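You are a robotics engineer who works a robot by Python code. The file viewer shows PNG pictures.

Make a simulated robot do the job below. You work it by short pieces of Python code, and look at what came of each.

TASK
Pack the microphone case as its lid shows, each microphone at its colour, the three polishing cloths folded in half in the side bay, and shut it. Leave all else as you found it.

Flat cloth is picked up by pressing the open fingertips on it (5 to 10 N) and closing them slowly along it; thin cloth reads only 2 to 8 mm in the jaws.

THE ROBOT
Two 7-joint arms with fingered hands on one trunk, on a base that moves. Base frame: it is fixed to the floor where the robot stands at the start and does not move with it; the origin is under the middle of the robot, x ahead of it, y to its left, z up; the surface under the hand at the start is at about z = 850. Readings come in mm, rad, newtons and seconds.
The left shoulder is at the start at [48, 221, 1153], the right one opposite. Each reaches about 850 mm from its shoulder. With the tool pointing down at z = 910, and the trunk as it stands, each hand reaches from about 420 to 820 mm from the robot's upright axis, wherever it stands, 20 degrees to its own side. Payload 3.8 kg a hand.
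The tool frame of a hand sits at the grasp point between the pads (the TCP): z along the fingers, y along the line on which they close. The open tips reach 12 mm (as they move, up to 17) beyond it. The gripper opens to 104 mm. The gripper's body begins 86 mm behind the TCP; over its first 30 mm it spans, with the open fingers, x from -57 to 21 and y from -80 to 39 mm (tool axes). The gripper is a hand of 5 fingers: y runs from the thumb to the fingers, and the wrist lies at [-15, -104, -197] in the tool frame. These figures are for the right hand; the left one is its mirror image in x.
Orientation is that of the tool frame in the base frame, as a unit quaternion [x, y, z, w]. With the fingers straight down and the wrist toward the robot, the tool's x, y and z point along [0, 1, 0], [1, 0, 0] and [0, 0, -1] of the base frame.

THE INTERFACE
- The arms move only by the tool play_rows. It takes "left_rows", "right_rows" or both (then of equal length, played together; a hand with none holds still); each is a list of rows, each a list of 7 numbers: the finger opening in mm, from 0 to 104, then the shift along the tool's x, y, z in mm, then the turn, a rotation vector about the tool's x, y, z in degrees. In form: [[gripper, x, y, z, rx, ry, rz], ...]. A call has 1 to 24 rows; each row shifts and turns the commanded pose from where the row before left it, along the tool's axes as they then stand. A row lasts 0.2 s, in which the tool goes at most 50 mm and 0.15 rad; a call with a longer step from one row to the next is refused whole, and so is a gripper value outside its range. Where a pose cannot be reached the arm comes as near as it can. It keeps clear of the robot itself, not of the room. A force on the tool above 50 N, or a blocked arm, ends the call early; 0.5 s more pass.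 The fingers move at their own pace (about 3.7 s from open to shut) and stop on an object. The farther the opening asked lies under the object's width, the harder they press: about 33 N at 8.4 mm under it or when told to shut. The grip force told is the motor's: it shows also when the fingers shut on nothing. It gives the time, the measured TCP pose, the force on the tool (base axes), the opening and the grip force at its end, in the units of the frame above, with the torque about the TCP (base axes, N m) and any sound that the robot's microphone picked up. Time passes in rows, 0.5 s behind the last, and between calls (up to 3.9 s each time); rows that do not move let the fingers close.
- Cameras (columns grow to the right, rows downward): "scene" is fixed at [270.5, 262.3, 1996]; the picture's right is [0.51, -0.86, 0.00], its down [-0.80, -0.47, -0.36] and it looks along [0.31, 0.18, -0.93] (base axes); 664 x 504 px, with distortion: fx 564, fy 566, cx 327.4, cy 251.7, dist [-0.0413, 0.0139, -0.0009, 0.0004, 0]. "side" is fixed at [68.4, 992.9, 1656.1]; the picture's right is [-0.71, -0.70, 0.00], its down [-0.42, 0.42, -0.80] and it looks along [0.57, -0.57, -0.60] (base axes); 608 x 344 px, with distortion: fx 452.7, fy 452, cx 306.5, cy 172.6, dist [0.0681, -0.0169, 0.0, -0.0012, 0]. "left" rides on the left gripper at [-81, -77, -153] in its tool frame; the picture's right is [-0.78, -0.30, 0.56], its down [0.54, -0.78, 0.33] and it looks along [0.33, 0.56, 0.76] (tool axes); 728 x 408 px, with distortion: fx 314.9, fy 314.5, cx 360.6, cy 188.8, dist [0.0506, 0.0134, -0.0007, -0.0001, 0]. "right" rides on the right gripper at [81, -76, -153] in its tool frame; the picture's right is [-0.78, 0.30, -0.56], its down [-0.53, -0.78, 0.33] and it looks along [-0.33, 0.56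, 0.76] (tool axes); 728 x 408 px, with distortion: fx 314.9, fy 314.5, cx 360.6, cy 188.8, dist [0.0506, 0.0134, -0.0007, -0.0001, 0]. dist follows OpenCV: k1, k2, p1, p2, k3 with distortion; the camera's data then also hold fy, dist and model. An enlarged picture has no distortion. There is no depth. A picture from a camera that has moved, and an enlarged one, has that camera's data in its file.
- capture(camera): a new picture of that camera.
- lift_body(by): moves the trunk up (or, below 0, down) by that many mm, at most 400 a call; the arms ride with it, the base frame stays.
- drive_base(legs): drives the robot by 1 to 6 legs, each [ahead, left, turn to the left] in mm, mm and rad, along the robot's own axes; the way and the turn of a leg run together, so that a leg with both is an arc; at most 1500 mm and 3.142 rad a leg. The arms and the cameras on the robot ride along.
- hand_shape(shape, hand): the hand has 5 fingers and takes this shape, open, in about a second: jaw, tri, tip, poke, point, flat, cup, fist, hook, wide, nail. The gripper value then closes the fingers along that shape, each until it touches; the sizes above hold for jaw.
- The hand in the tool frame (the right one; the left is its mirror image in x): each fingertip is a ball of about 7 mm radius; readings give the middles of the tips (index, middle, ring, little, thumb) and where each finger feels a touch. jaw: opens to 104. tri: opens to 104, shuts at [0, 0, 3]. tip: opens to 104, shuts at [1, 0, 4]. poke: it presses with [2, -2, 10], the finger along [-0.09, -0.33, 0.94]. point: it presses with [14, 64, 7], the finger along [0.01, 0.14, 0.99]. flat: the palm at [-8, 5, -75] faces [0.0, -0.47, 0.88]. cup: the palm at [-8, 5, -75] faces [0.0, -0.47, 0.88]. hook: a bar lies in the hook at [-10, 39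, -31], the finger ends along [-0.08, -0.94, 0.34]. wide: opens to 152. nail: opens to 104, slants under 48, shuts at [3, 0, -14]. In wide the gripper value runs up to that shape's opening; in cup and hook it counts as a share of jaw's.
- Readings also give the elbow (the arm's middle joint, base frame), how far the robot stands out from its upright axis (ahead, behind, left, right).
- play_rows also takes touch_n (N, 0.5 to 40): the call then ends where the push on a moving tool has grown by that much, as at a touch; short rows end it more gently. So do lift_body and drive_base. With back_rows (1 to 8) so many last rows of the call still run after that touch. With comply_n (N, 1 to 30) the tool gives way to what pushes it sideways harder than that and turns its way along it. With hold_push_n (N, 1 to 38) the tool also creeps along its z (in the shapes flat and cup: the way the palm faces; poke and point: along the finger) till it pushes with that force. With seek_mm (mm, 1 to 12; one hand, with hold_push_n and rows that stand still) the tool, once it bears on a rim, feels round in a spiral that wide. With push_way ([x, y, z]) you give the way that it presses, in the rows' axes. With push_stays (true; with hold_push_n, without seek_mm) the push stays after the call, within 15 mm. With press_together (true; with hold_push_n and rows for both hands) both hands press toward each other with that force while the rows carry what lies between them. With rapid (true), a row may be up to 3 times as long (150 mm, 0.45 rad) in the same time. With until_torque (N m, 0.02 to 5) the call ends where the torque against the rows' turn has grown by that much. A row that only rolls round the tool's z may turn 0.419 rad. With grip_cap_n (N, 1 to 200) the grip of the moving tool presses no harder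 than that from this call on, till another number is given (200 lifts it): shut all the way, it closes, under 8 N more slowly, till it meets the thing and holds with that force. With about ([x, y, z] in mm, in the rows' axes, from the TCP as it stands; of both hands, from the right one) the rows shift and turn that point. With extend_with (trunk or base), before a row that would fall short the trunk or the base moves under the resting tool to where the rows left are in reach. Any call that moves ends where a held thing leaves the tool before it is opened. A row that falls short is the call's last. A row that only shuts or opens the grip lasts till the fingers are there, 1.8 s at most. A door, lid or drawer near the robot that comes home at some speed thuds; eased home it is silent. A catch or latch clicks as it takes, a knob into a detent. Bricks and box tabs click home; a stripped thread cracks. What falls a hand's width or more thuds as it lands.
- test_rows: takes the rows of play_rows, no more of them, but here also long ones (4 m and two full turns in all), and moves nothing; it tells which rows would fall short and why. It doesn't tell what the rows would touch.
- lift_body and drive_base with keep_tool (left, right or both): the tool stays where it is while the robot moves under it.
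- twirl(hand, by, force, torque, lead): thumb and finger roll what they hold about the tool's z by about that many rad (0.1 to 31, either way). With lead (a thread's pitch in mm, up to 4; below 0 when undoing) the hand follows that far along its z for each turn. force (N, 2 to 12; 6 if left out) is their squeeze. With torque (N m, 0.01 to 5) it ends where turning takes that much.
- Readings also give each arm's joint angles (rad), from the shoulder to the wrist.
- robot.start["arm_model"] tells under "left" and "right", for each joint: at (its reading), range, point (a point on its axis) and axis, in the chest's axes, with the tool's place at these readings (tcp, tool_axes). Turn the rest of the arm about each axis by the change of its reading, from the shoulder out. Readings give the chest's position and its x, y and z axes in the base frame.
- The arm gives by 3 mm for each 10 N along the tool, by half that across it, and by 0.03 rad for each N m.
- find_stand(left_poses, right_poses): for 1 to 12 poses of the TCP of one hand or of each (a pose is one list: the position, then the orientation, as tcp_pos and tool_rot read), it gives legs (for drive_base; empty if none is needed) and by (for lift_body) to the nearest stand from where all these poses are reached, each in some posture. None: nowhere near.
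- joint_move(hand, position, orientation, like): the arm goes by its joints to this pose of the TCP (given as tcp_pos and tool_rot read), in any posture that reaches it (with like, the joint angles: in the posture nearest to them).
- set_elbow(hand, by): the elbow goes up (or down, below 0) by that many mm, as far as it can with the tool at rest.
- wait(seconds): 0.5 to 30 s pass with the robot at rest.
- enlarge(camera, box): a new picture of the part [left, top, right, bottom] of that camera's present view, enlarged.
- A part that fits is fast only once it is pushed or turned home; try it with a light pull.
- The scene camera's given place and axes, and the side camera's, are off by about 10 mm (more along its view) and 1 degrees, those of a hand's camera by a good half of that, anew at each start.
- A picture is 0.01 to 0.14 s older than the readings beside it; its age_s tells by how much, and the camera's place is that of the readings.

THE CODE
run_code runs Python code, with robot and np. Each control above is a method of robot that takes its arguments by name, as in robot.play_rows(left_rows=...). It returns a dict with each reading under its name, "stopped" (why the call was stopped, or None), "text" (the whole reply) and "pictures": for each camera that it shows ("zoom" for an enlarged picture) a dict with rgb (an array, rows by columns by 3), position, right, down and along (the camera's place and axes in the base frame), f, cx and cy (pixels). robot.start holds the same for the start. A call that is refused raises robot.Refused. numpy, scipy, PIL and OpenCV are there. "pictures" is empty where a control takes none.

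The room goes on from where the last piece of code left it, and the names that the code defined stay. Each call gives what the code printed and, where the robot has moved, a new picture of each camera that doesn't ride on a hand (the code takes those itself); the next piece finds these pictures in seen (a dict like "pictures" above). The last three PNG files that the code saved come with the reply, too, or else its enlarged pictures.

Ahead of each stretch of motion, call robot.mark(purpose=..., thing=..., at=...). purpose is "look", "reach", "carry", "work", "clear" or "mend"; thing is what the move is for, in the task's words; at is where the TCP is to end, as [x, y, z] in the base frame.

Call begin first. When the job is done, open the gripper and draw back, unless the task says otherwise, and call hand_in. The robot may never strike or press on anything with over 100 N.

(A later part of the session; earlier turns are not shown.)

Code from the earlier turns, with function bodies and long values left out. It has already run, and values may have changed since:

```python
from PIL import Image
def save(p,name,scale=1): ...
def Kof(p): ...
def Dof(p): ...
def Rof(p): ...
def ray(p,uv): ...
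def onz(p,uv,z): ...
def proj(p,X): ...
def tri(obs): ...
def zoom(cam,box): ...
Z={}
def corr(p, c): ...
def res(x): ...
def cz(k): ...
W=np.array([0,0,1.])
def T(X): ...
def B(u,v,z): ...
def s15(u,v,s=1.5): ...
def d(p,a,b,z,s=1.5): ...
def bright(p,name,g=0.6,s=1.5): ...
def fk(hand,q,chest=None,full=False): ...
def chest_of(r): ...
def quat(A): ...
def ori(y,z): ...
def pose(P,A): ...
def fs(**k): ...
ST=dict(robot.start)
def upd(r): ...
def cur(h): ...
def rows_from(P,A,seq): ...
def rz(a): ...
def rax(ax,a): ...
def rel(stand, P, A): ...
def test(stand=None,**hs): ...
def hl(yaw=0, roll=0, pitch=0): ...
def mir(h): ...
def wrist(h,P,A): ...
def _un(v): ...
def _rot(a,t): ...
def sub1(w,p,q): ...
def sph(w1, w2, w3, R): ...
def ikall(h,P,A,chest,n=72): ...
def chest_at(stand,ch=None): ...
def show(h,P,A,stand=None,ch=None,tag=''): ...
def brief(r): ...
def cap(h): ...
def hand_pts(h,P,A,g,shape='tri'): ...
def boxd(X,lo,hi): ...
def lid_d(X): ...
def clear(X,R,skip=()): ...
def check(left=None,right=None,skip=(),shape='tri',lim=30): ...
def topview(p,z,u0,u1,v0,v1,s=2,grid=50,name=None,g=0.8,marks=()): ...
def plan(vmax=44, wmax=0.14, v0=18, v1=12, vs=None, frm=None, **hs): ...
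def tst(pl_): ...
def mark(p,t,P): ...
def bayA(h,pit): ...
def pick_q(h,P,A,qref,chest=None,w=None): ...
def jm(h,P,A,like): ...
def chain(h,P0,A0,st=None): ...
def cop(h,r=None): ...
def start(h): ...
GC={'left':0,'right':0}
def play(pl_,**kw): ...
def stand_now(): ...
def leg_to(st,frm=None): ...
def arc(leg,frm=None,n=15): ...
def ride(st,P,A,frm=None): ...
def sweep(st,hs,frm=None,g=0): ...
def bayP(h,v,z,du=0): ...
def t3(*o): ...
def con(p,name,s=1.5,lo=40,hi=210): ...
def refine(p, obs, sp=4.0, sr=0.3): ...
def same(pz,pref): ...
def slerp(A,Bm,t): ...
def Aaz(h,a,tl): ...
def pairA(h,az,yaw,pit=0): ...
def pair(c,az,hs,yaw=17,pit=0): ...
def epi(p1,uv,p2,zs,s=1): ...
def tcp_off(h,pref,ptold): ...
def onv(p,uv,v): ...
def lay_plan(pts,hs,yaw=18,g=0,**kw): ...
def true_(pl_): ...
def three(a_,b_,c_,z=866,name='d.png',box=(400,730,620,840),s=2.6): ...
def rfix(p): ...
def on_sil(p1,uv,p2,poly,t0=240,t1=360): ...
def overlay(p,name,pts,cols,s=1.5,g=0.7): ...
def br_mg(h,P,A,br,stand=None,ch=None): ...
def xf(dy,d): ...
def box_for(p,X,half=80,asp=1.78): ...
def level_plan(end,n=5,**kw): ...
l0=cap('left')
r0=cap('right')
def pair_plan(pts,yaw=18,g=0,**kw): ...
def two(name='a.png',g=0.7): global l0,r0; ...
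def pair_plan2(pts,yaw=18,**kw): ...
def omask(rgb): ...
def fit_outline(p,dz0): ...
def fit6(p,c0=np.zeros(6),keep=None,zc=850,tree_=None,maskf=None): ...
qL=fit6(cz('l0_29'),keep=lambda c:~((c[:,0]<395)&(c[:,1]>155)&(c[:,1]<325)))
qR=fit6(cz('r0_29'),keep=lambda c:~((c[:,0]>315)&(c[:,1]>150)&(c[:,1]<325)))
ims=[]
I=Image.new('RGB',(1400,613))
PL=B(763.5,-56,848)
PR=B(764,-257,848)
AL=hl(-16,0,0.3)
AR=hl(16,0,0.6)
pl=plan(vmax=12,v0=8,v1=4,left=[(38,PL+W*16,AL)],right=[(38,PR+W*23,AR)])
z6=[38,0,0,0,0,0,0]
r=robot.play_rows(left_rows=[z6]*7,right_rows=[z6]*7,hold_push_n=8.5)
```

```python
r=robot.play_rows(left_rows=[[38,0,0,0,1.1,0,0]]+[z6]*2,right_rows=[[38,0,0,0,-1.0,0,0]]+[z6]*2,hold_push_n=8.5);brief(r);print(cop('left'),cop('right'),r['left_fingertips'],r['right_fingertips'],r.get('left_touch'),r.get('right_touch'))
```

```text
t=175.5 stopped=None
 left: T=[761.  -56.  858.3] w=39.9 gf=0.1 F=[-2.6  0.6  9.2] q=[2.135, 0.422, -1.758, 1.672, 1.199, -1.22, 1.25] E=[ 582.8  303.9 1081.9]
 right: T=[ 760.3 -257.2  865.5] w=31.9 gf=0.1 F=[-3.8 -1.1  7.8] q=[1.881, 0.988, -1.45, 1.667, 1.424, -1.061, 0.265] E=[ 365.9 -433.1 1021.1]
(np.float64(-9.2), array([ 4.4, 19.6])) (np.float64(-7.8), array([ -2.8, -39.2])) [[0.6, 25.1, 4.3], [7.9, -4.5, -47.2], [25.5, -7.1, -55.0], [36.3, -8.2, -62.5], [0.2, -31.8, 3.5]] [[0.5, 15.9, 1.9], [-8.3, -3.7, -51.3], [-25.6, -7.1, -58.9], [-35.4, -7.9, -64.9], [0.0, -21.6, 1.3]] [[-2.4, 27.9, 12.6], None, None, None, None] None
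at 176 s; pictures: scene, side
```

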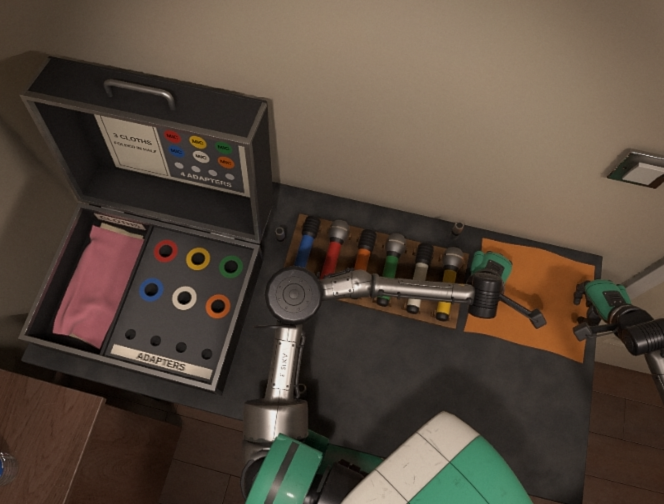

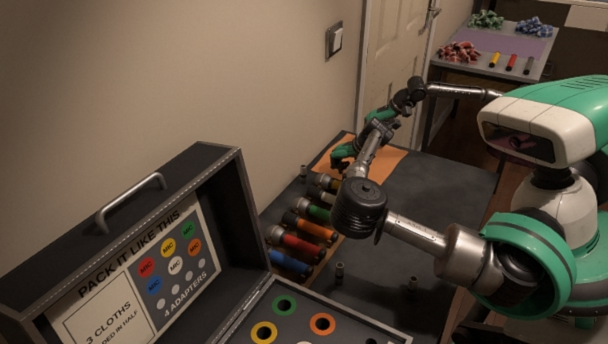

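```python
two();Z['l0_31']=l0;Z['r0_31']=r0
Z['l0_32']=zoom('left',[290,170,450,340]);Z['r0_32']=zoom('right',[280,170,440,340])
I=Image.new('RGB',(1400,613));I.paste(Image.fromarray(Z['l0_32']['rgb']).resize((1092,613)).crop((200,0,900,613)),(0,0));I.paste(Image.fromarray(Z['r0_32']['rgb']).resize((1092,613)).crop((200,0,900,613)),(700,0));I.save('e.png')
Z['sc_31']=zoom('scene',[440,220,620,380]);topview(cz('sc_31'),849,630,910,-310,0,s=3,grid=20,name='b.png')
for h,off in(('left',(3.5,0,0)),('right',(3,4,-7))):
    P_,A_=cur(h);print([T(P_+A_@x+B(*off)) for x in np.array(ST[h+'_fingertips'])[[0,4]]])
```

```text
[array([788.7, -62.4, 853.7]), array([734. , -47. , 855.2])]
[array([ 778.5, -248.4,  856.7]), array([ 742.5, -259.1,  857. ])]
at 176 s; pictures: a.png, e.png, b.png
```

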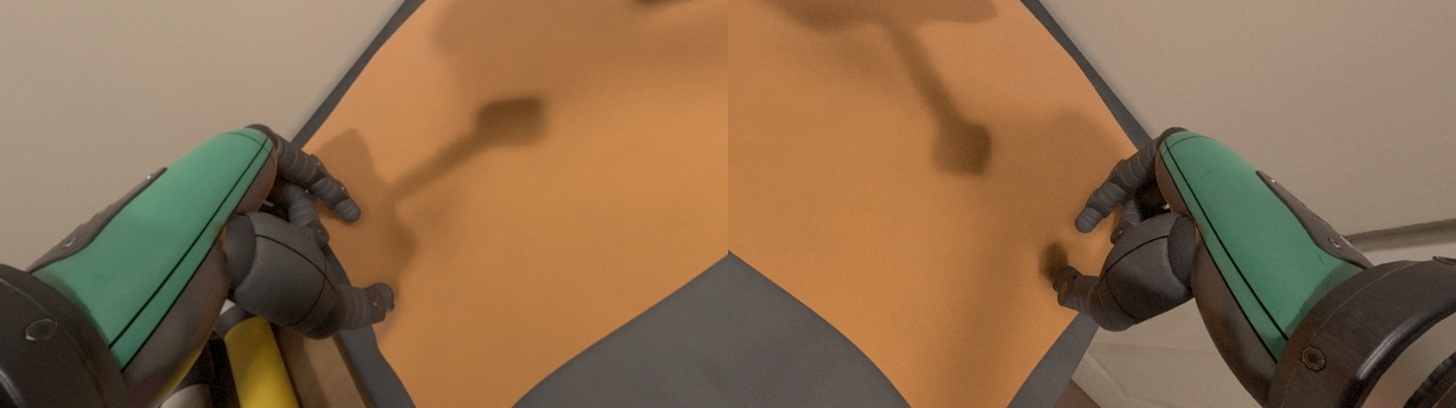

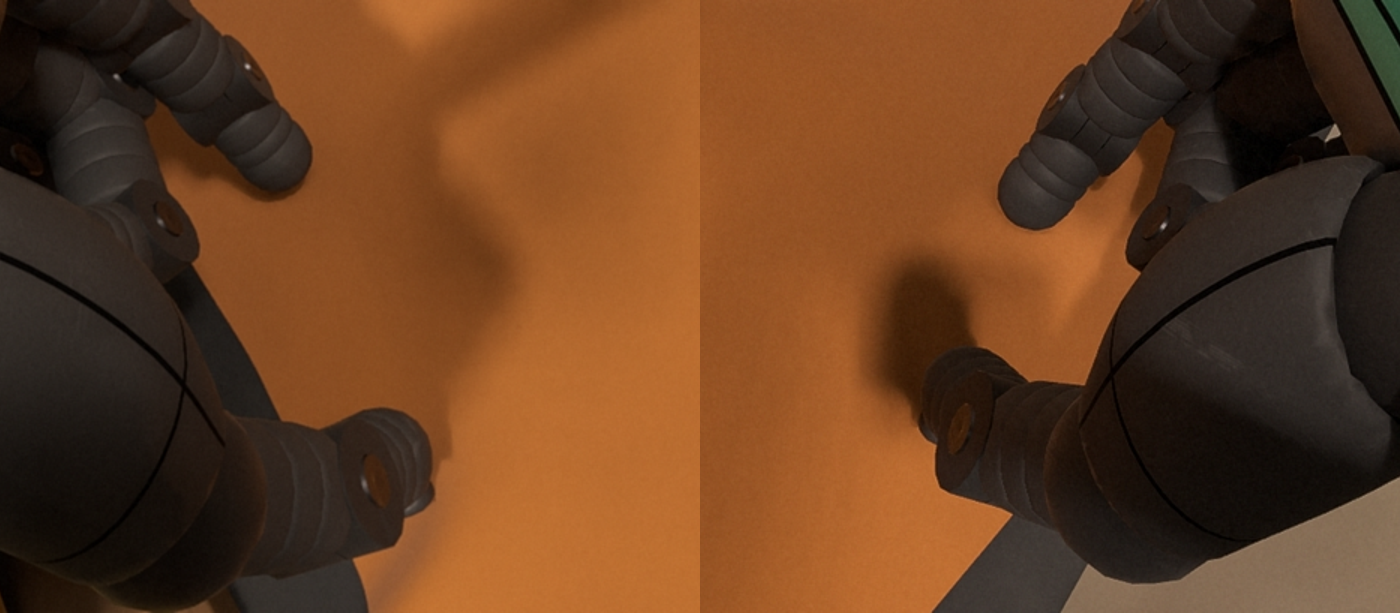

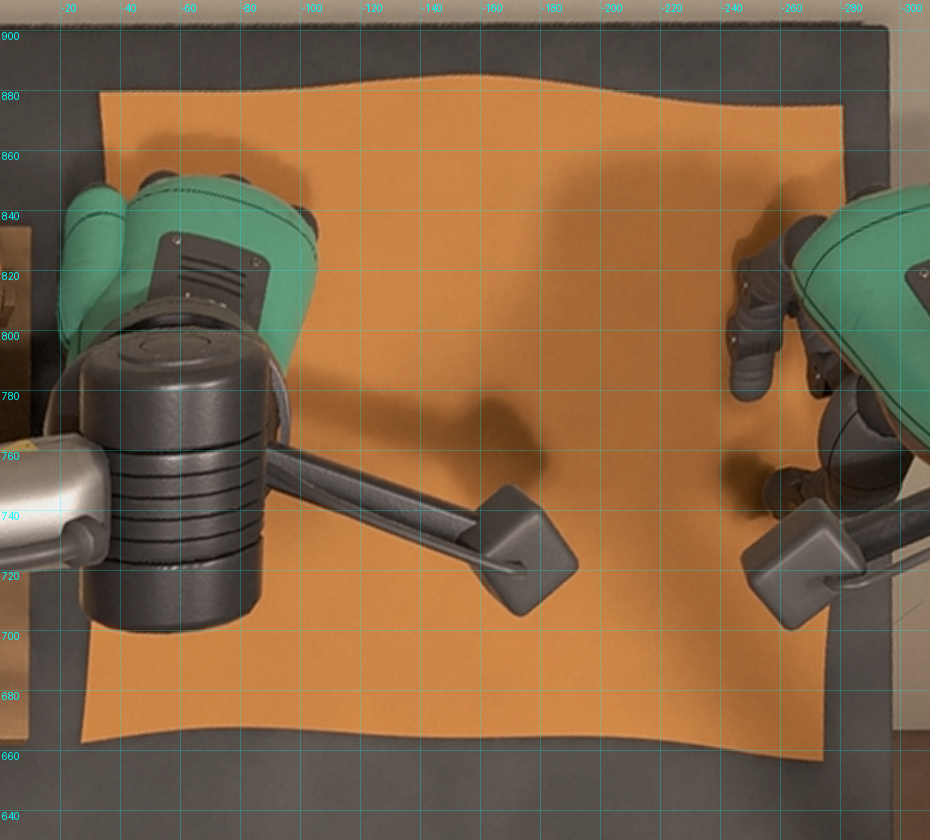

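```python
PL=B(765.5,-57,848);PR=B(762,-257,848)
AL=hl(-16,0,0.85);AR=hl(16,0,0.1)
mark('mend','orange polishing cloth',PL+W*14)
Pl,_=cur('left');Pr,_=cur('right')
w={'left':[(36,Pl+W*7,AL),(36,PL+W*17,AL),(36,PL+W*14.5,AL)],'right':[(36,Pr+W*7,AR),(36,PR+W*24,AR),(36,PR+W*22,AR)]}
r=play(w);print(r['left_fingertips'],r['right_fingertips'])
two();Z['sc_33']=zoom('scene',[440,220,620,380]);topview(cz('sc_33'),849,630,910,-310,0,s=3,grid=20,name='b.png')
Z['l0_33']=l0;Z['r0_33']=r0
for h,off in(('left',(3.5,0,0)),('right',(3,4,-7))):
    P_,A_=cur(h);print([T(P_+A_@x+B(*off)) for x in np.array(ST[h+'_fingertips'])[[0,4]]])
```

```text
t=176.6 stopped=None
 left: T=[768.2 -56.8 859. ] w=40.3 gf=0.1 F=[ 1.8 -0.7  3.2] q=[2.133, 0.412, -1.751, 1.642, 1.21, -1.227, 1.234] E=[ 583.9  300.4 1080.9]
 right: T=[ 765.1 -256.9  866.3] w=37.6 gf=0.1 F=[-1.1 -0.3  2.8] q=[1.885, 0.974, -1.447, 1.653, 1.428, -1.07, 0.26] E=[ 369.7 -431.1 1021. ]
  err left [ 2.7  0.2 -3.5] 0.5
  err right [ 3.1  0.1 -3.7] 0.4
["left joints allow a turn about the tool's z of: [2.094, -1.745]", "right joints allow a turn about the tool's z of: [2.793, -1.571]"]
[[0.0, 29.4, 4.0], [7.9, -4.5, -47.2], [25.5, -7.1, -55.0], [36.3, -8.2, -62.5], [0.2, -26.0, 3.7]] [[-0.1, 24.9, 4.0], [-8.6, -4.2, -46.6], [-25.2, -7.4, -55.3], [-36.0, -7.8, -62.8], [1.0, -26.1, 3.1]]
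[array([799.9, -64.7, 854.4]), array([746.6, -49.6, 855.9])]
[array([ 792.2, -246.3,  855.3]), array([ 742.7, -259. ,  856.2])]
at 177 s; pictures: scene, side, a.png, b.png
```

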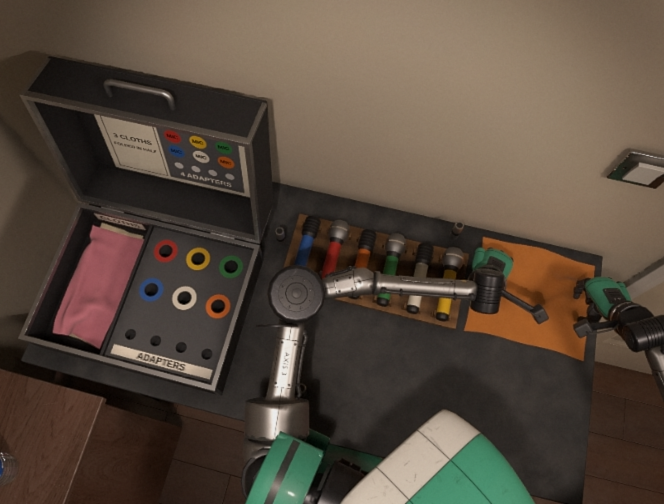

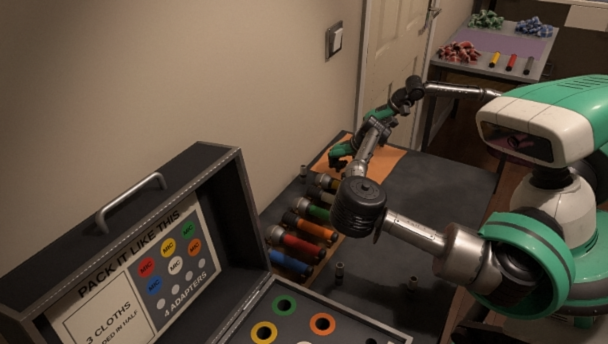

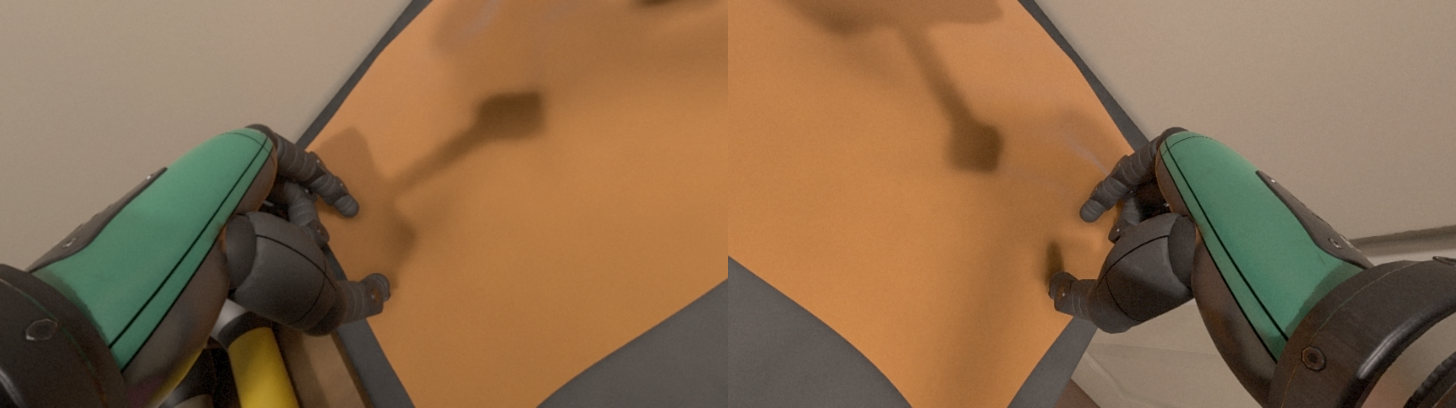

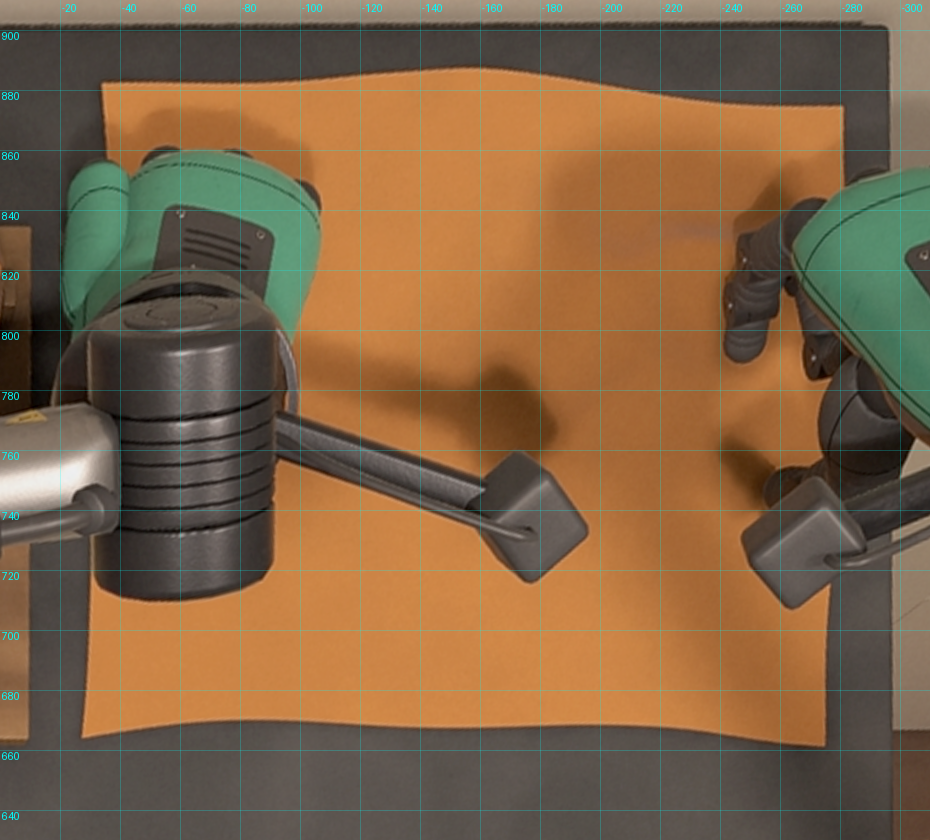

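```python
mark('work','orange polishing cloth',cur('left')[0])
print(cop('left'),cop('right'))
sh=[[0,0,0,0,0,0,0]]*8
r=robot.play_rows(left_rows=[[38,0,0,0,0,0,0]]*2+sh,right_rows=[[38,0,0,0,0,0,0]]*2+sh,hold_push_n=7.5,grip_cap_n=14);brief(r);print(r['left_fingertips'],r['right_fingertips'])
GC['left']=GC['right']=0
two();Z['l0_34']=l0;Z['r0_34']=r0
Z['sc_34']=zoom('scene',[440,220,620,380]);topview(cz('sc_34'),849,630,910,-310,0,s=3,grid=20,name='b.png')
def tips2(name='e.png'):
    a=zoom('left',[290,170,450,340]);b=zoom('right',[280,170,440,340])
    I=Image.new('RGB',(1400,613))
    for i,z_ in enumerate((a,b)): I.paste(Image.fromarray((255*(z_['rgb']/255.)**0.65).astype(np.uint8)).resize((1092,613)).crop((200,0,900,613)),(700*i,0))
    I.save(name)
tips2()
```

```text
(np.float64(-3.2), array([-6.2, 67.9])) (np.float64(-2.8), array([-2. , 23.9]))
t=178.1 stopped=stopped in row 3 (left hand): the held thing left the tool; the commanded pose is now the measured one
 left: T=[768.7 -56.4 855.7] w=16.7 gf=14.0 F=[ 1.1 -1.   2.4] q=[2.128, 0.412, -1.752, 1.644, 1.203, -1.223, 1.237] E=[ 584.1  301.2 1080. ]
 right: T=[ 765.6 -256.2  866.5] w=25.1 gf=2.5 F=[-0.4  0.1  0.1] q=[1.881, 0.977, -1.442, 1.66, 1.422, -1.065, 0.264] E=[ 368.4 -431.7 1020. ]
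[[-1.8, 8.1, 1.3], [7.5, -3.9, -56.2], [24.1, -6.9, -62.5], [35.9, -7.2, -68.5], [-0.8, -7.1, -0.7]] [[0.0, 16.7, 3.6], [-8.5, -4.3, -48.1], [-24.4, -6.8, -56.5], [-36.0, -7.8, -62.8], [-0.1, -19.9, 2.8]]
at 179 s; pictures: scene, side, a.png, b.png, e.png
```

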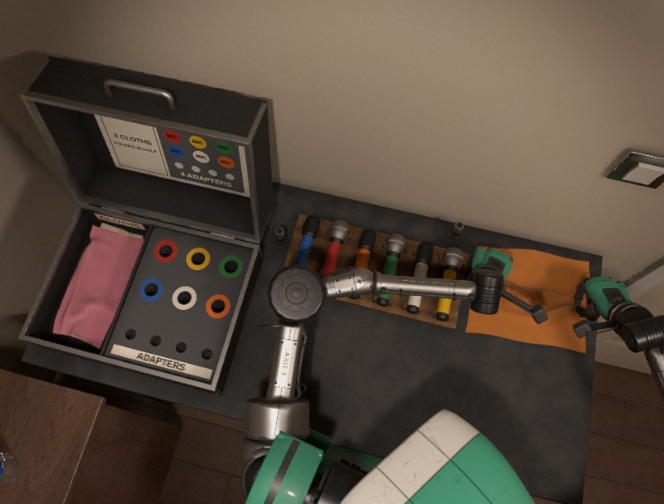

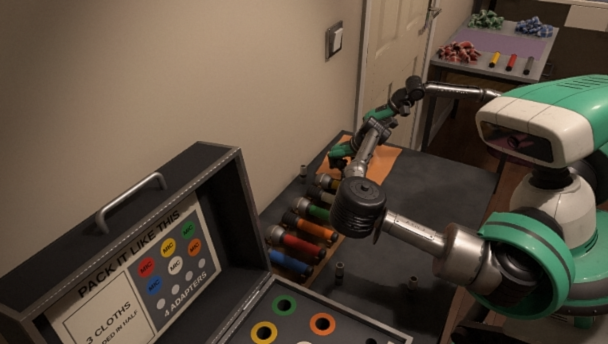

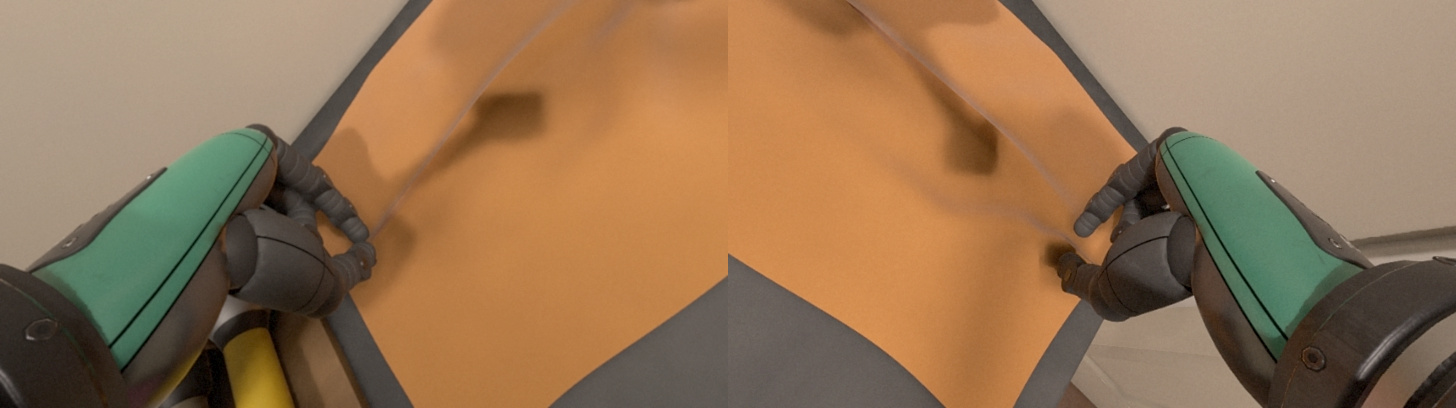

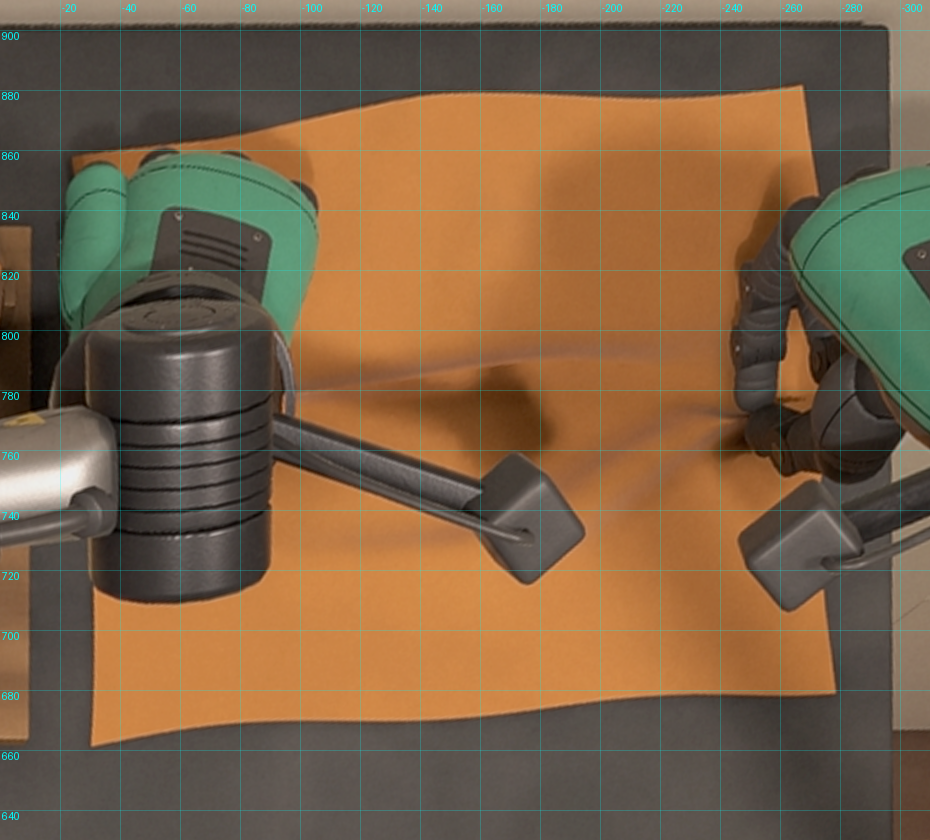

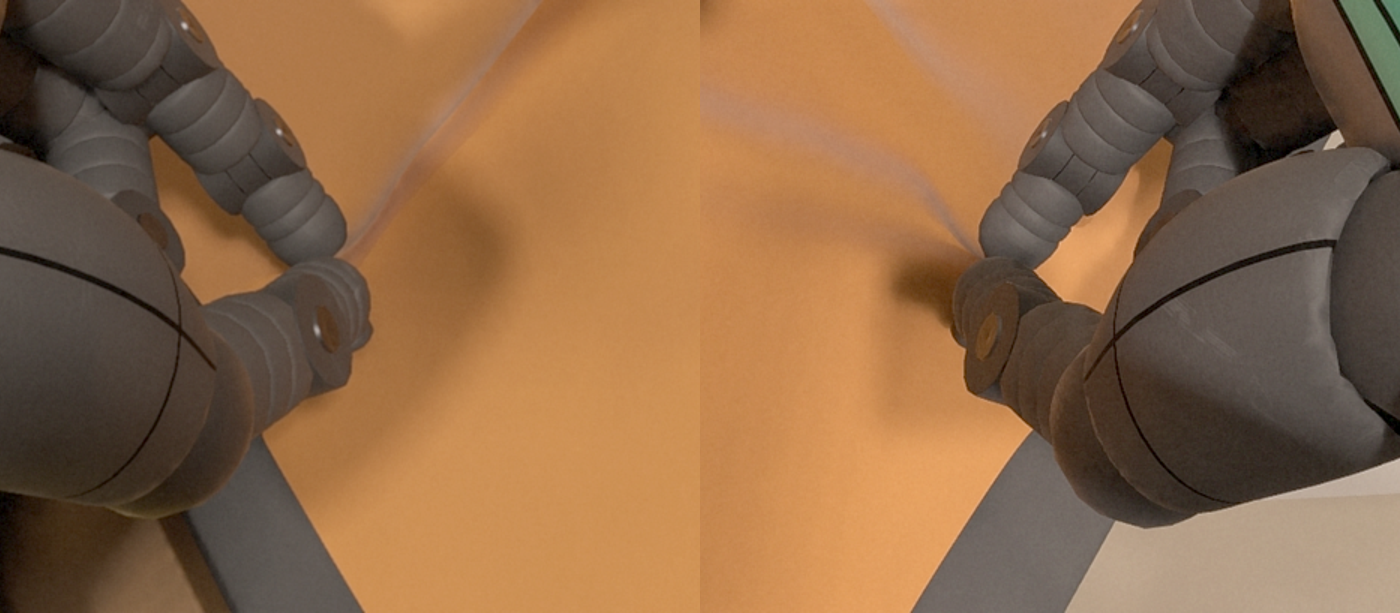

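```python
r=robot.wait(seconds=0.5) if False else None
Pl,_=cur('left');Pr,_=cur('right')
AL=hl(-16,0,-0.8);AR=hl(16,0,1.6)
PL=B(763-3.5,-54.5,848);PR=B(778-3,-253.5,848)
mark('mend','orange polishing cloth',PL+W*12)
w={'left':[(6,Pl+W*4,slerp(cur('left')[1],AL,.3)),(14,Pl+B(-3,.6,7),slerp(cur('left')[1],AL,.6)),(22,PL+B(3,0,15),AL),(23,PL+W*14.5,AL),(23,PL+W*12.5,AL)],
   'right':[(6,Pr+W*2,slerp(cur('right')[1],AR,.3)),(14,Pr+B(3,.8,4),slerp(cur('right')[1],AR,.6)),(20,PR+B(-3,0,23),AR),(21,PR+W*22.5,AR),(21,PR+W*20.5,AR)]}
r=play(w);print(r['left_fingertips'],r['right_fingertips'])
two();Z['sc_35']=zoom('scene',[440,220,620,380]);topview(cz('sc_35'),849,630,910,-310,0,s=3,grid=20,name='b.png');tips2()
for h,off in(('left',(3.5,0,0)),('right',(3,4,-7))):
    P_,A_=cur(h);print([T(P_+A_@x+B(*off)) for x in np.array(ST[h+'_fingertips'])[[0,4]]])
```

```text
t=180.2 stopped=None
 left: T=[759.2 -55.2 859.4] w=23.2 gf=0.1 F=[-0.3 -0.1 -0.2] q=[2.138, 0.435, -1.752, 1.712, 1.162, -1.234, 1.285] E=[ 582.5  307.  1082. ]
 right: T=[ 776.1 -253.8  868. ] w=21.3 gf=0.0 F=[ 0.1 -0.2 -0.1] q=[1.89, 0.915, -1.438, 1.574, 1.449, -1.108, 0.227] E=[ 384.9 -421.5 1023. ]
  err left [-0.3 -0.7 -1.1] 0.2
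  err right [ 1.1 -0.3 -0.5] 0.2
["left joints allow a turn about the tool's z of: [2.269, -1.92]", "right joints allow a turn about the tool's z of: [2.443, -1.396]"]
[[-1.1, 17.6, 4.5], [7.9, -3.9, -46.8], [24.8, -7.6, -55.2], [35.6, -8.2, -62.4], [0.1, -19.4, 3.0]] [[0.0, 17.8, 4.1], [-9.1, -3.6, -47.8], [-24.4, -6.8, -56.5], [-36.0, -7.8, -62.8], [0.4, -18.7, 3.1]]
[array([779.3, -61.1, 855.1]), array([744.1, -49.8, 856.2])]
[array([ 796.1, -244.9,  856.4]), array([ 761. , -254.6,  858.5])]
at 180 s; pictures: scene, side, a.png, b.png, e.png
```

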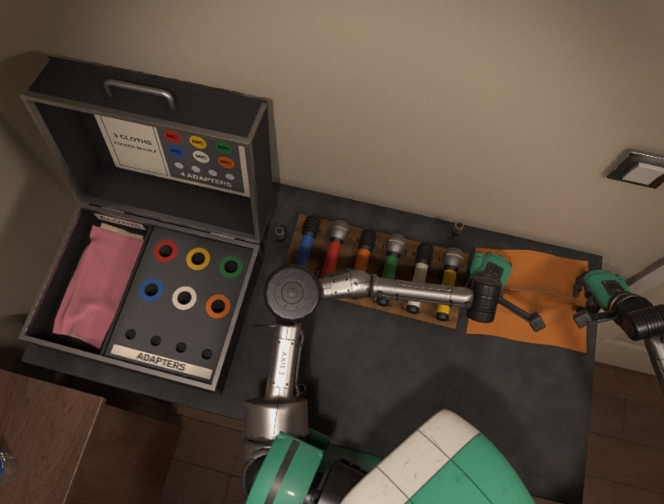

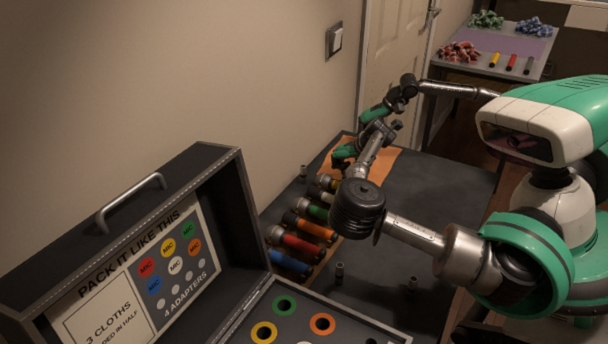

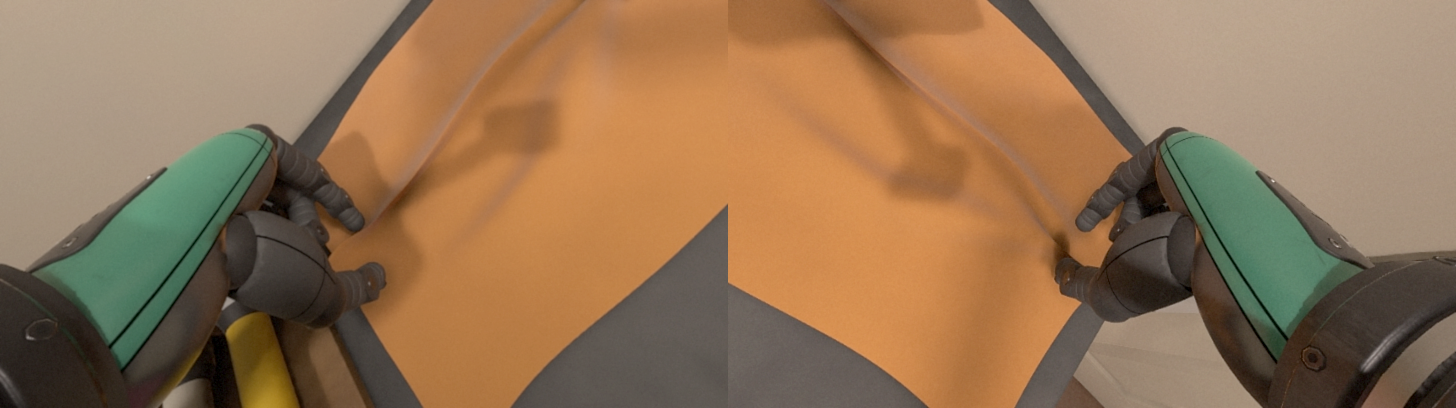

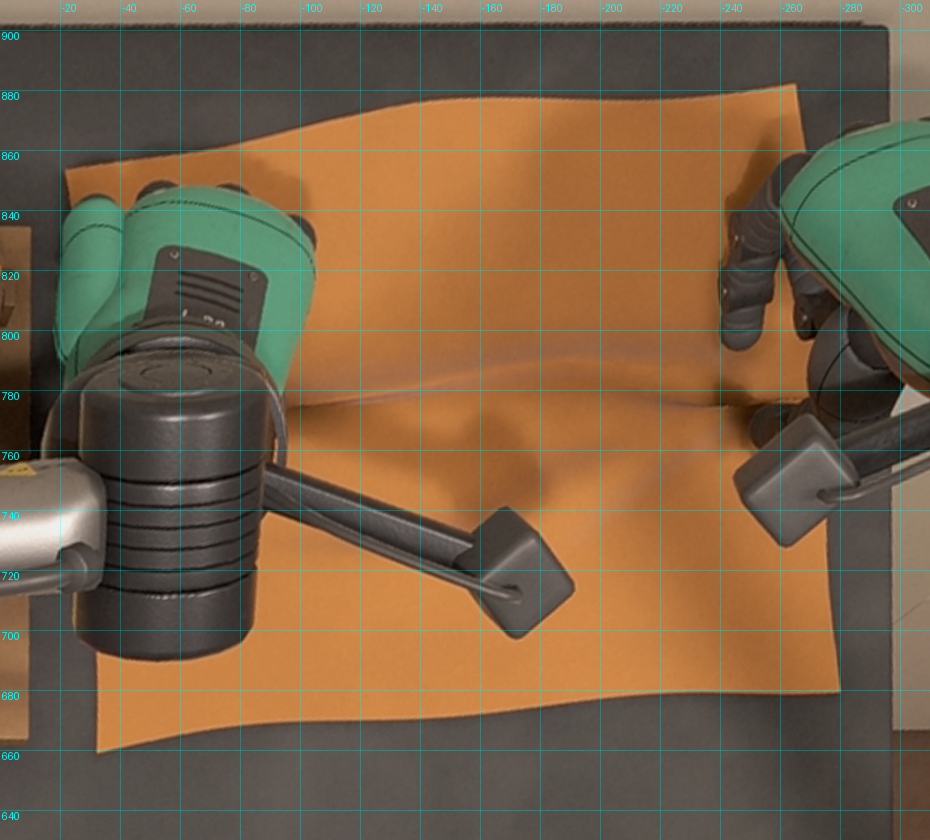

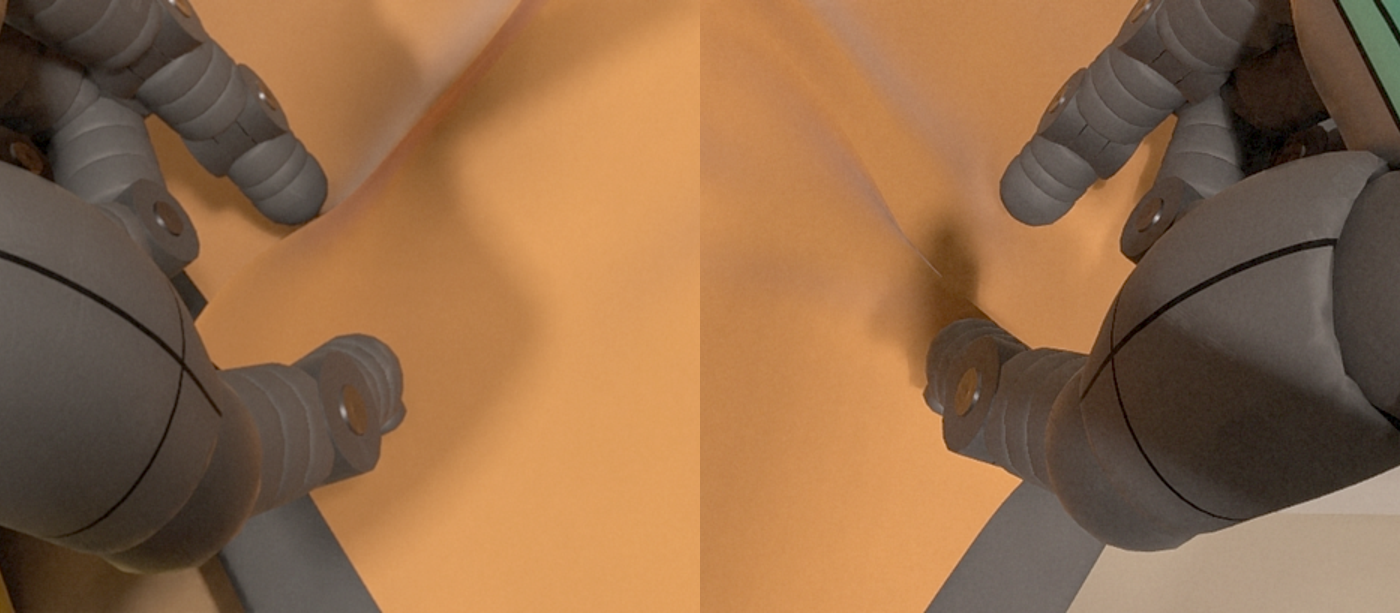

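```python
mark('work','orange polishing cloth',cur('left')[0])
sh=[[0,0,0,0,0,0,0]]*7
r=robot.play_rows(left_rows=[[23,0,-1,0,-1.8,0,0]]+[[23,0,0,0,0,0,0]]*2+sh,right_rows=[[21,0,0,0,0,0,0]]*3+sh,hold_push_n=6,grip_cap_n=14);brief(r);print(r['left_fingertips'],r['right_fingertips'])
GC['left']=GC['right']=0
two();Z['sc_36']=zoom('scene',[440,220,620,380]);topview(cz('sc_36'),849,630,910,-310,0,s=3,grid=20,name='b.png');tips2()
for h,off in(('left',(3.5,0,0)),('right',(3,4,-7))):
    P_,A_=cur(h);print([T(P_+A_@x+B(*off)) for x in np.array(ST[h+'_fingertips'])[[0,4]]])
```

```text
t=184.4 stopped=None
 left: T=[756.4 -55.  858.2] w=0.0 gf=14.2 F=[-2.  -1.7  6.6] q=[2.133, 0.447, -1.758, 1.745, 1.117, -1.225, 1.323] E=[ 582.5  310.  1081. ]
 right: T=[ 774.6 -252.5  866.7] w=0.0 gf=13.9 F=[0.8 1.7 6. ] q=[1.883, 0.916, -1.438, 1.581, 1.443, -1.1, 0.229] E=[ 383.8 -421.4 1021. ]
[[-2.8, -4.7, 2.1], [8.3, -2.1, -58.7], [24.8, -4.3, -65.5], [37.0, -6.6, -70.4], [1.0, -12.1, 3.0]] [[3.1, 4.0, 4.2], [-9.5, -1.9, -59.1], [-25.0, -4.8, -65.8], [-37.1, -6.5, -69.5], [-0.8, -3.7, 3.0]]
[array([754.7, -56.5, 855.9]), array([748.7, -50.8, 854.7])]
[array([ 780.5, -244.4,  855.4]), array([ 774.2, -250.3,  856.8])]
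at 184 s; pictures: scene, side, a.png, b.png, e.png
```

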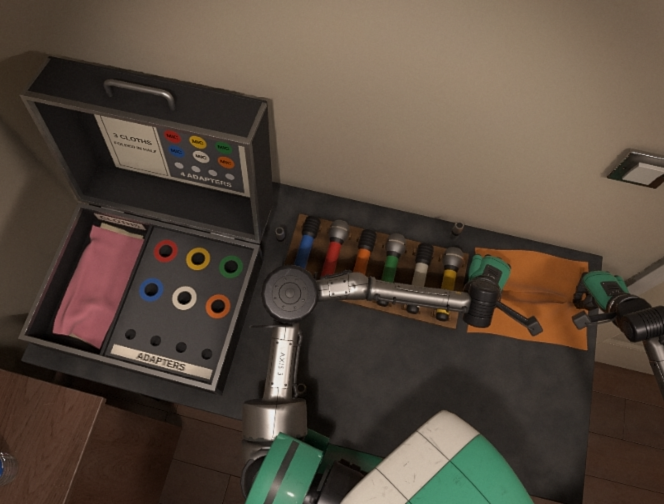

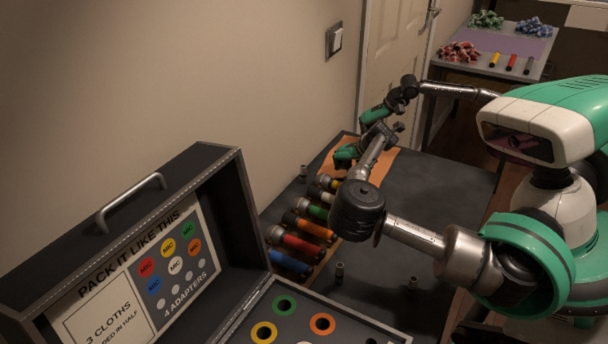

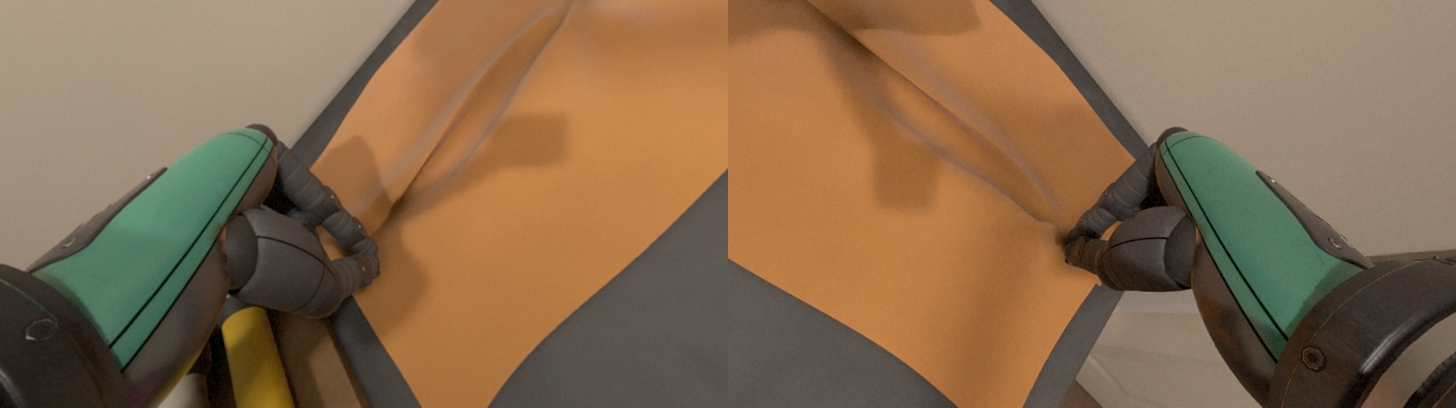

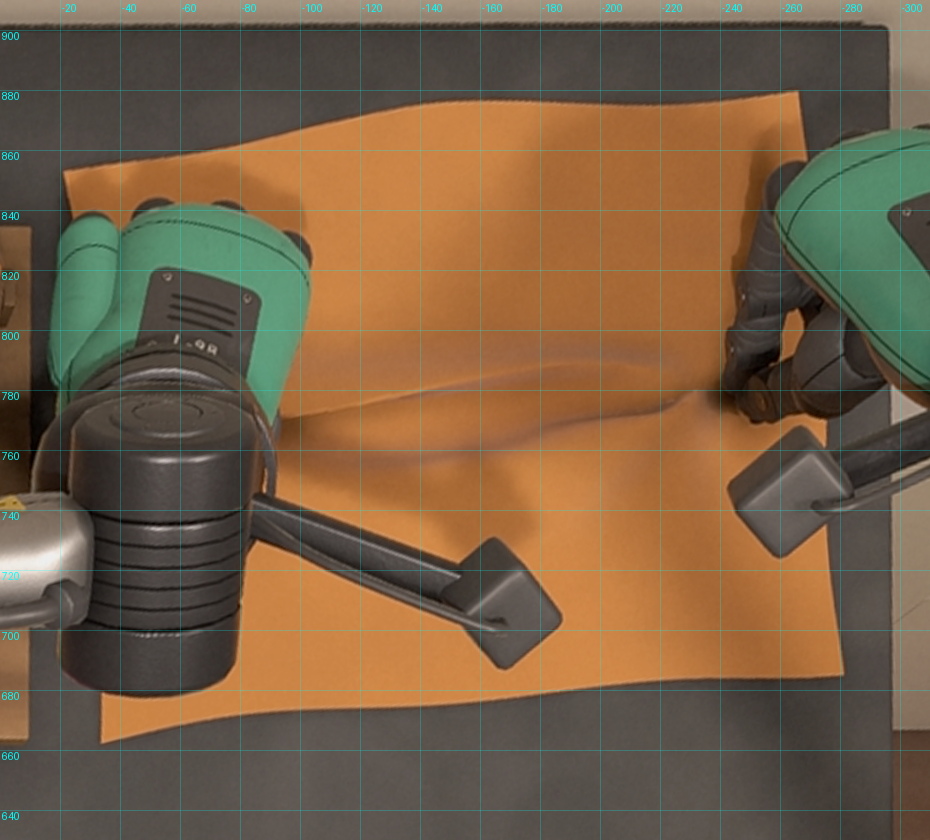

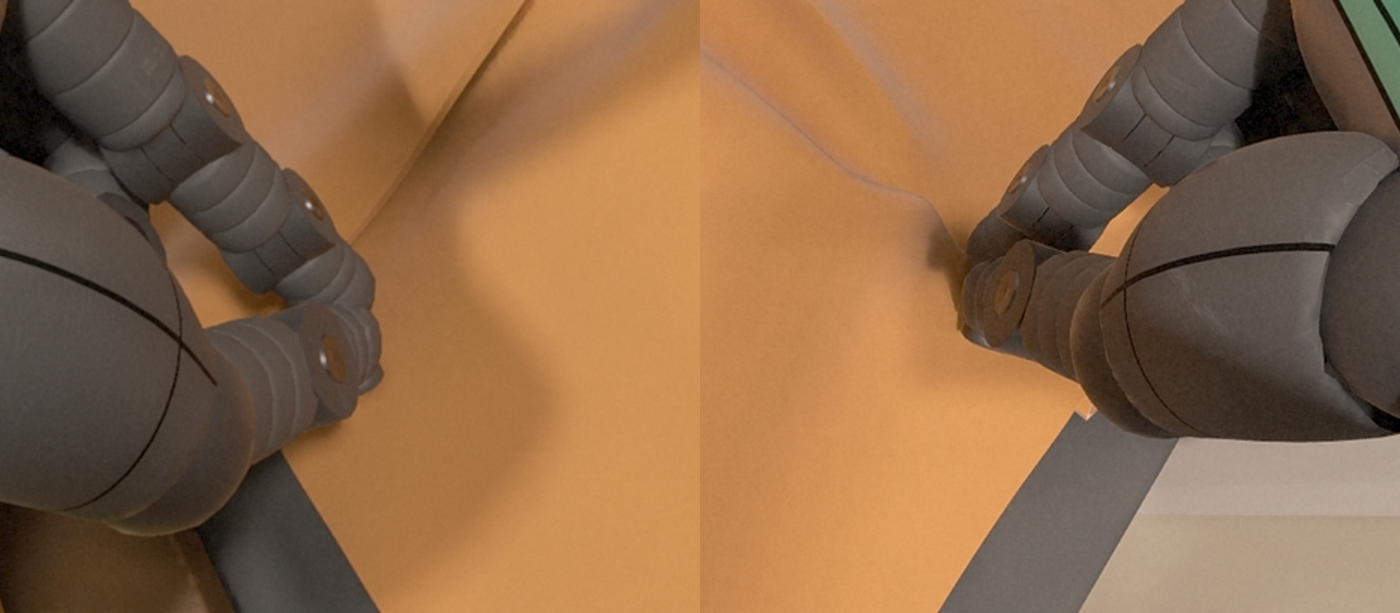

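```python
Pl,Al=cur('left');Pr,Ar=cur('right')
mark('work','orange polishing cloth',Pl+W*42)
pl=plan(vmax=10,v0=5,v1=5,left=[(0,Pl+B(2,-2,44),hl(-16))],right=[(0,Pr+B(-2,2,44),hl(16))]);r=play(pl);print(r['left_fingertips'],r['right_fingertips'])
two();Z['sc_37']=zoom('scene',[440,220,620,380]);topview(cz('sc_37'),849,630,910,-310,0,s=3,grid=20,name='b.png');tips2()
for h,off in(('left',(3.5,0,0)),('right',(3,4,-7))):
    P_,A_=cur(h);print([T(P_+A_@x+B(*off)) for x in np.array(ST[h+'_fingertips'])[[0,4]]])
```

```text
t=185.4 stopped=stopped in row 4 (left hand): the held thing left the tool; the commanded pose is now the measured one
 left: T=[758.6 -55.9 876.3] w=0.0 gf=13.8 F=[-0.1 -0.2 -0.5] q=[2.152, 0.435, -1.723, 1.707, 1.182, -1.262, 1.265] E=[ 581.6  307.1 1087. ]
 right: T=[ 774.5 -252.3  884.2] w=0.0 gf=14.1 F=[ 0.3 -0.2  0. ] q=[1.904, 0.916, -1.415, 1.581, 1.456, -1.134, 0.229] E=[ 383.8 -421.3 1026. ]
  err left [  0.3   1.2 -25.9] 0.9
  err right [  1.8  -1.8 -26.5] 1.3
["left joints allow a turn about the tool's z of: [2.269, -1.92]", "right joints allow a turn about the tool's z of: [2.443, -1.396]", 'stopped in row 4 (left hand): the held thing left the tool; the commanded pose is now the measured one']
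[[-2.8, -4.7, 2.1], [8.3, -2.1, -58.7], [24.8, -4.3, -65.5], [37.0, -6.6, -70.4], [2.3, -12.9, 1.7]] [[2.3, 3.7, 4.6], [-9.5, -1.9, -59.1], [-25.0, -4.8, -65.8], [-37.1, -6.5, -69.5], [-1.7, -4.7, 3.9]]
[array([756.9, -57.3, 874.1]), array([750.4, -50.2, 874.4])]
[array([ 780.3, -245.1,  872.5]), array([ 773.3, -251.3,  873.4])]
at 186 s; pictures: scene, side, a.png, b.png, e.png
```

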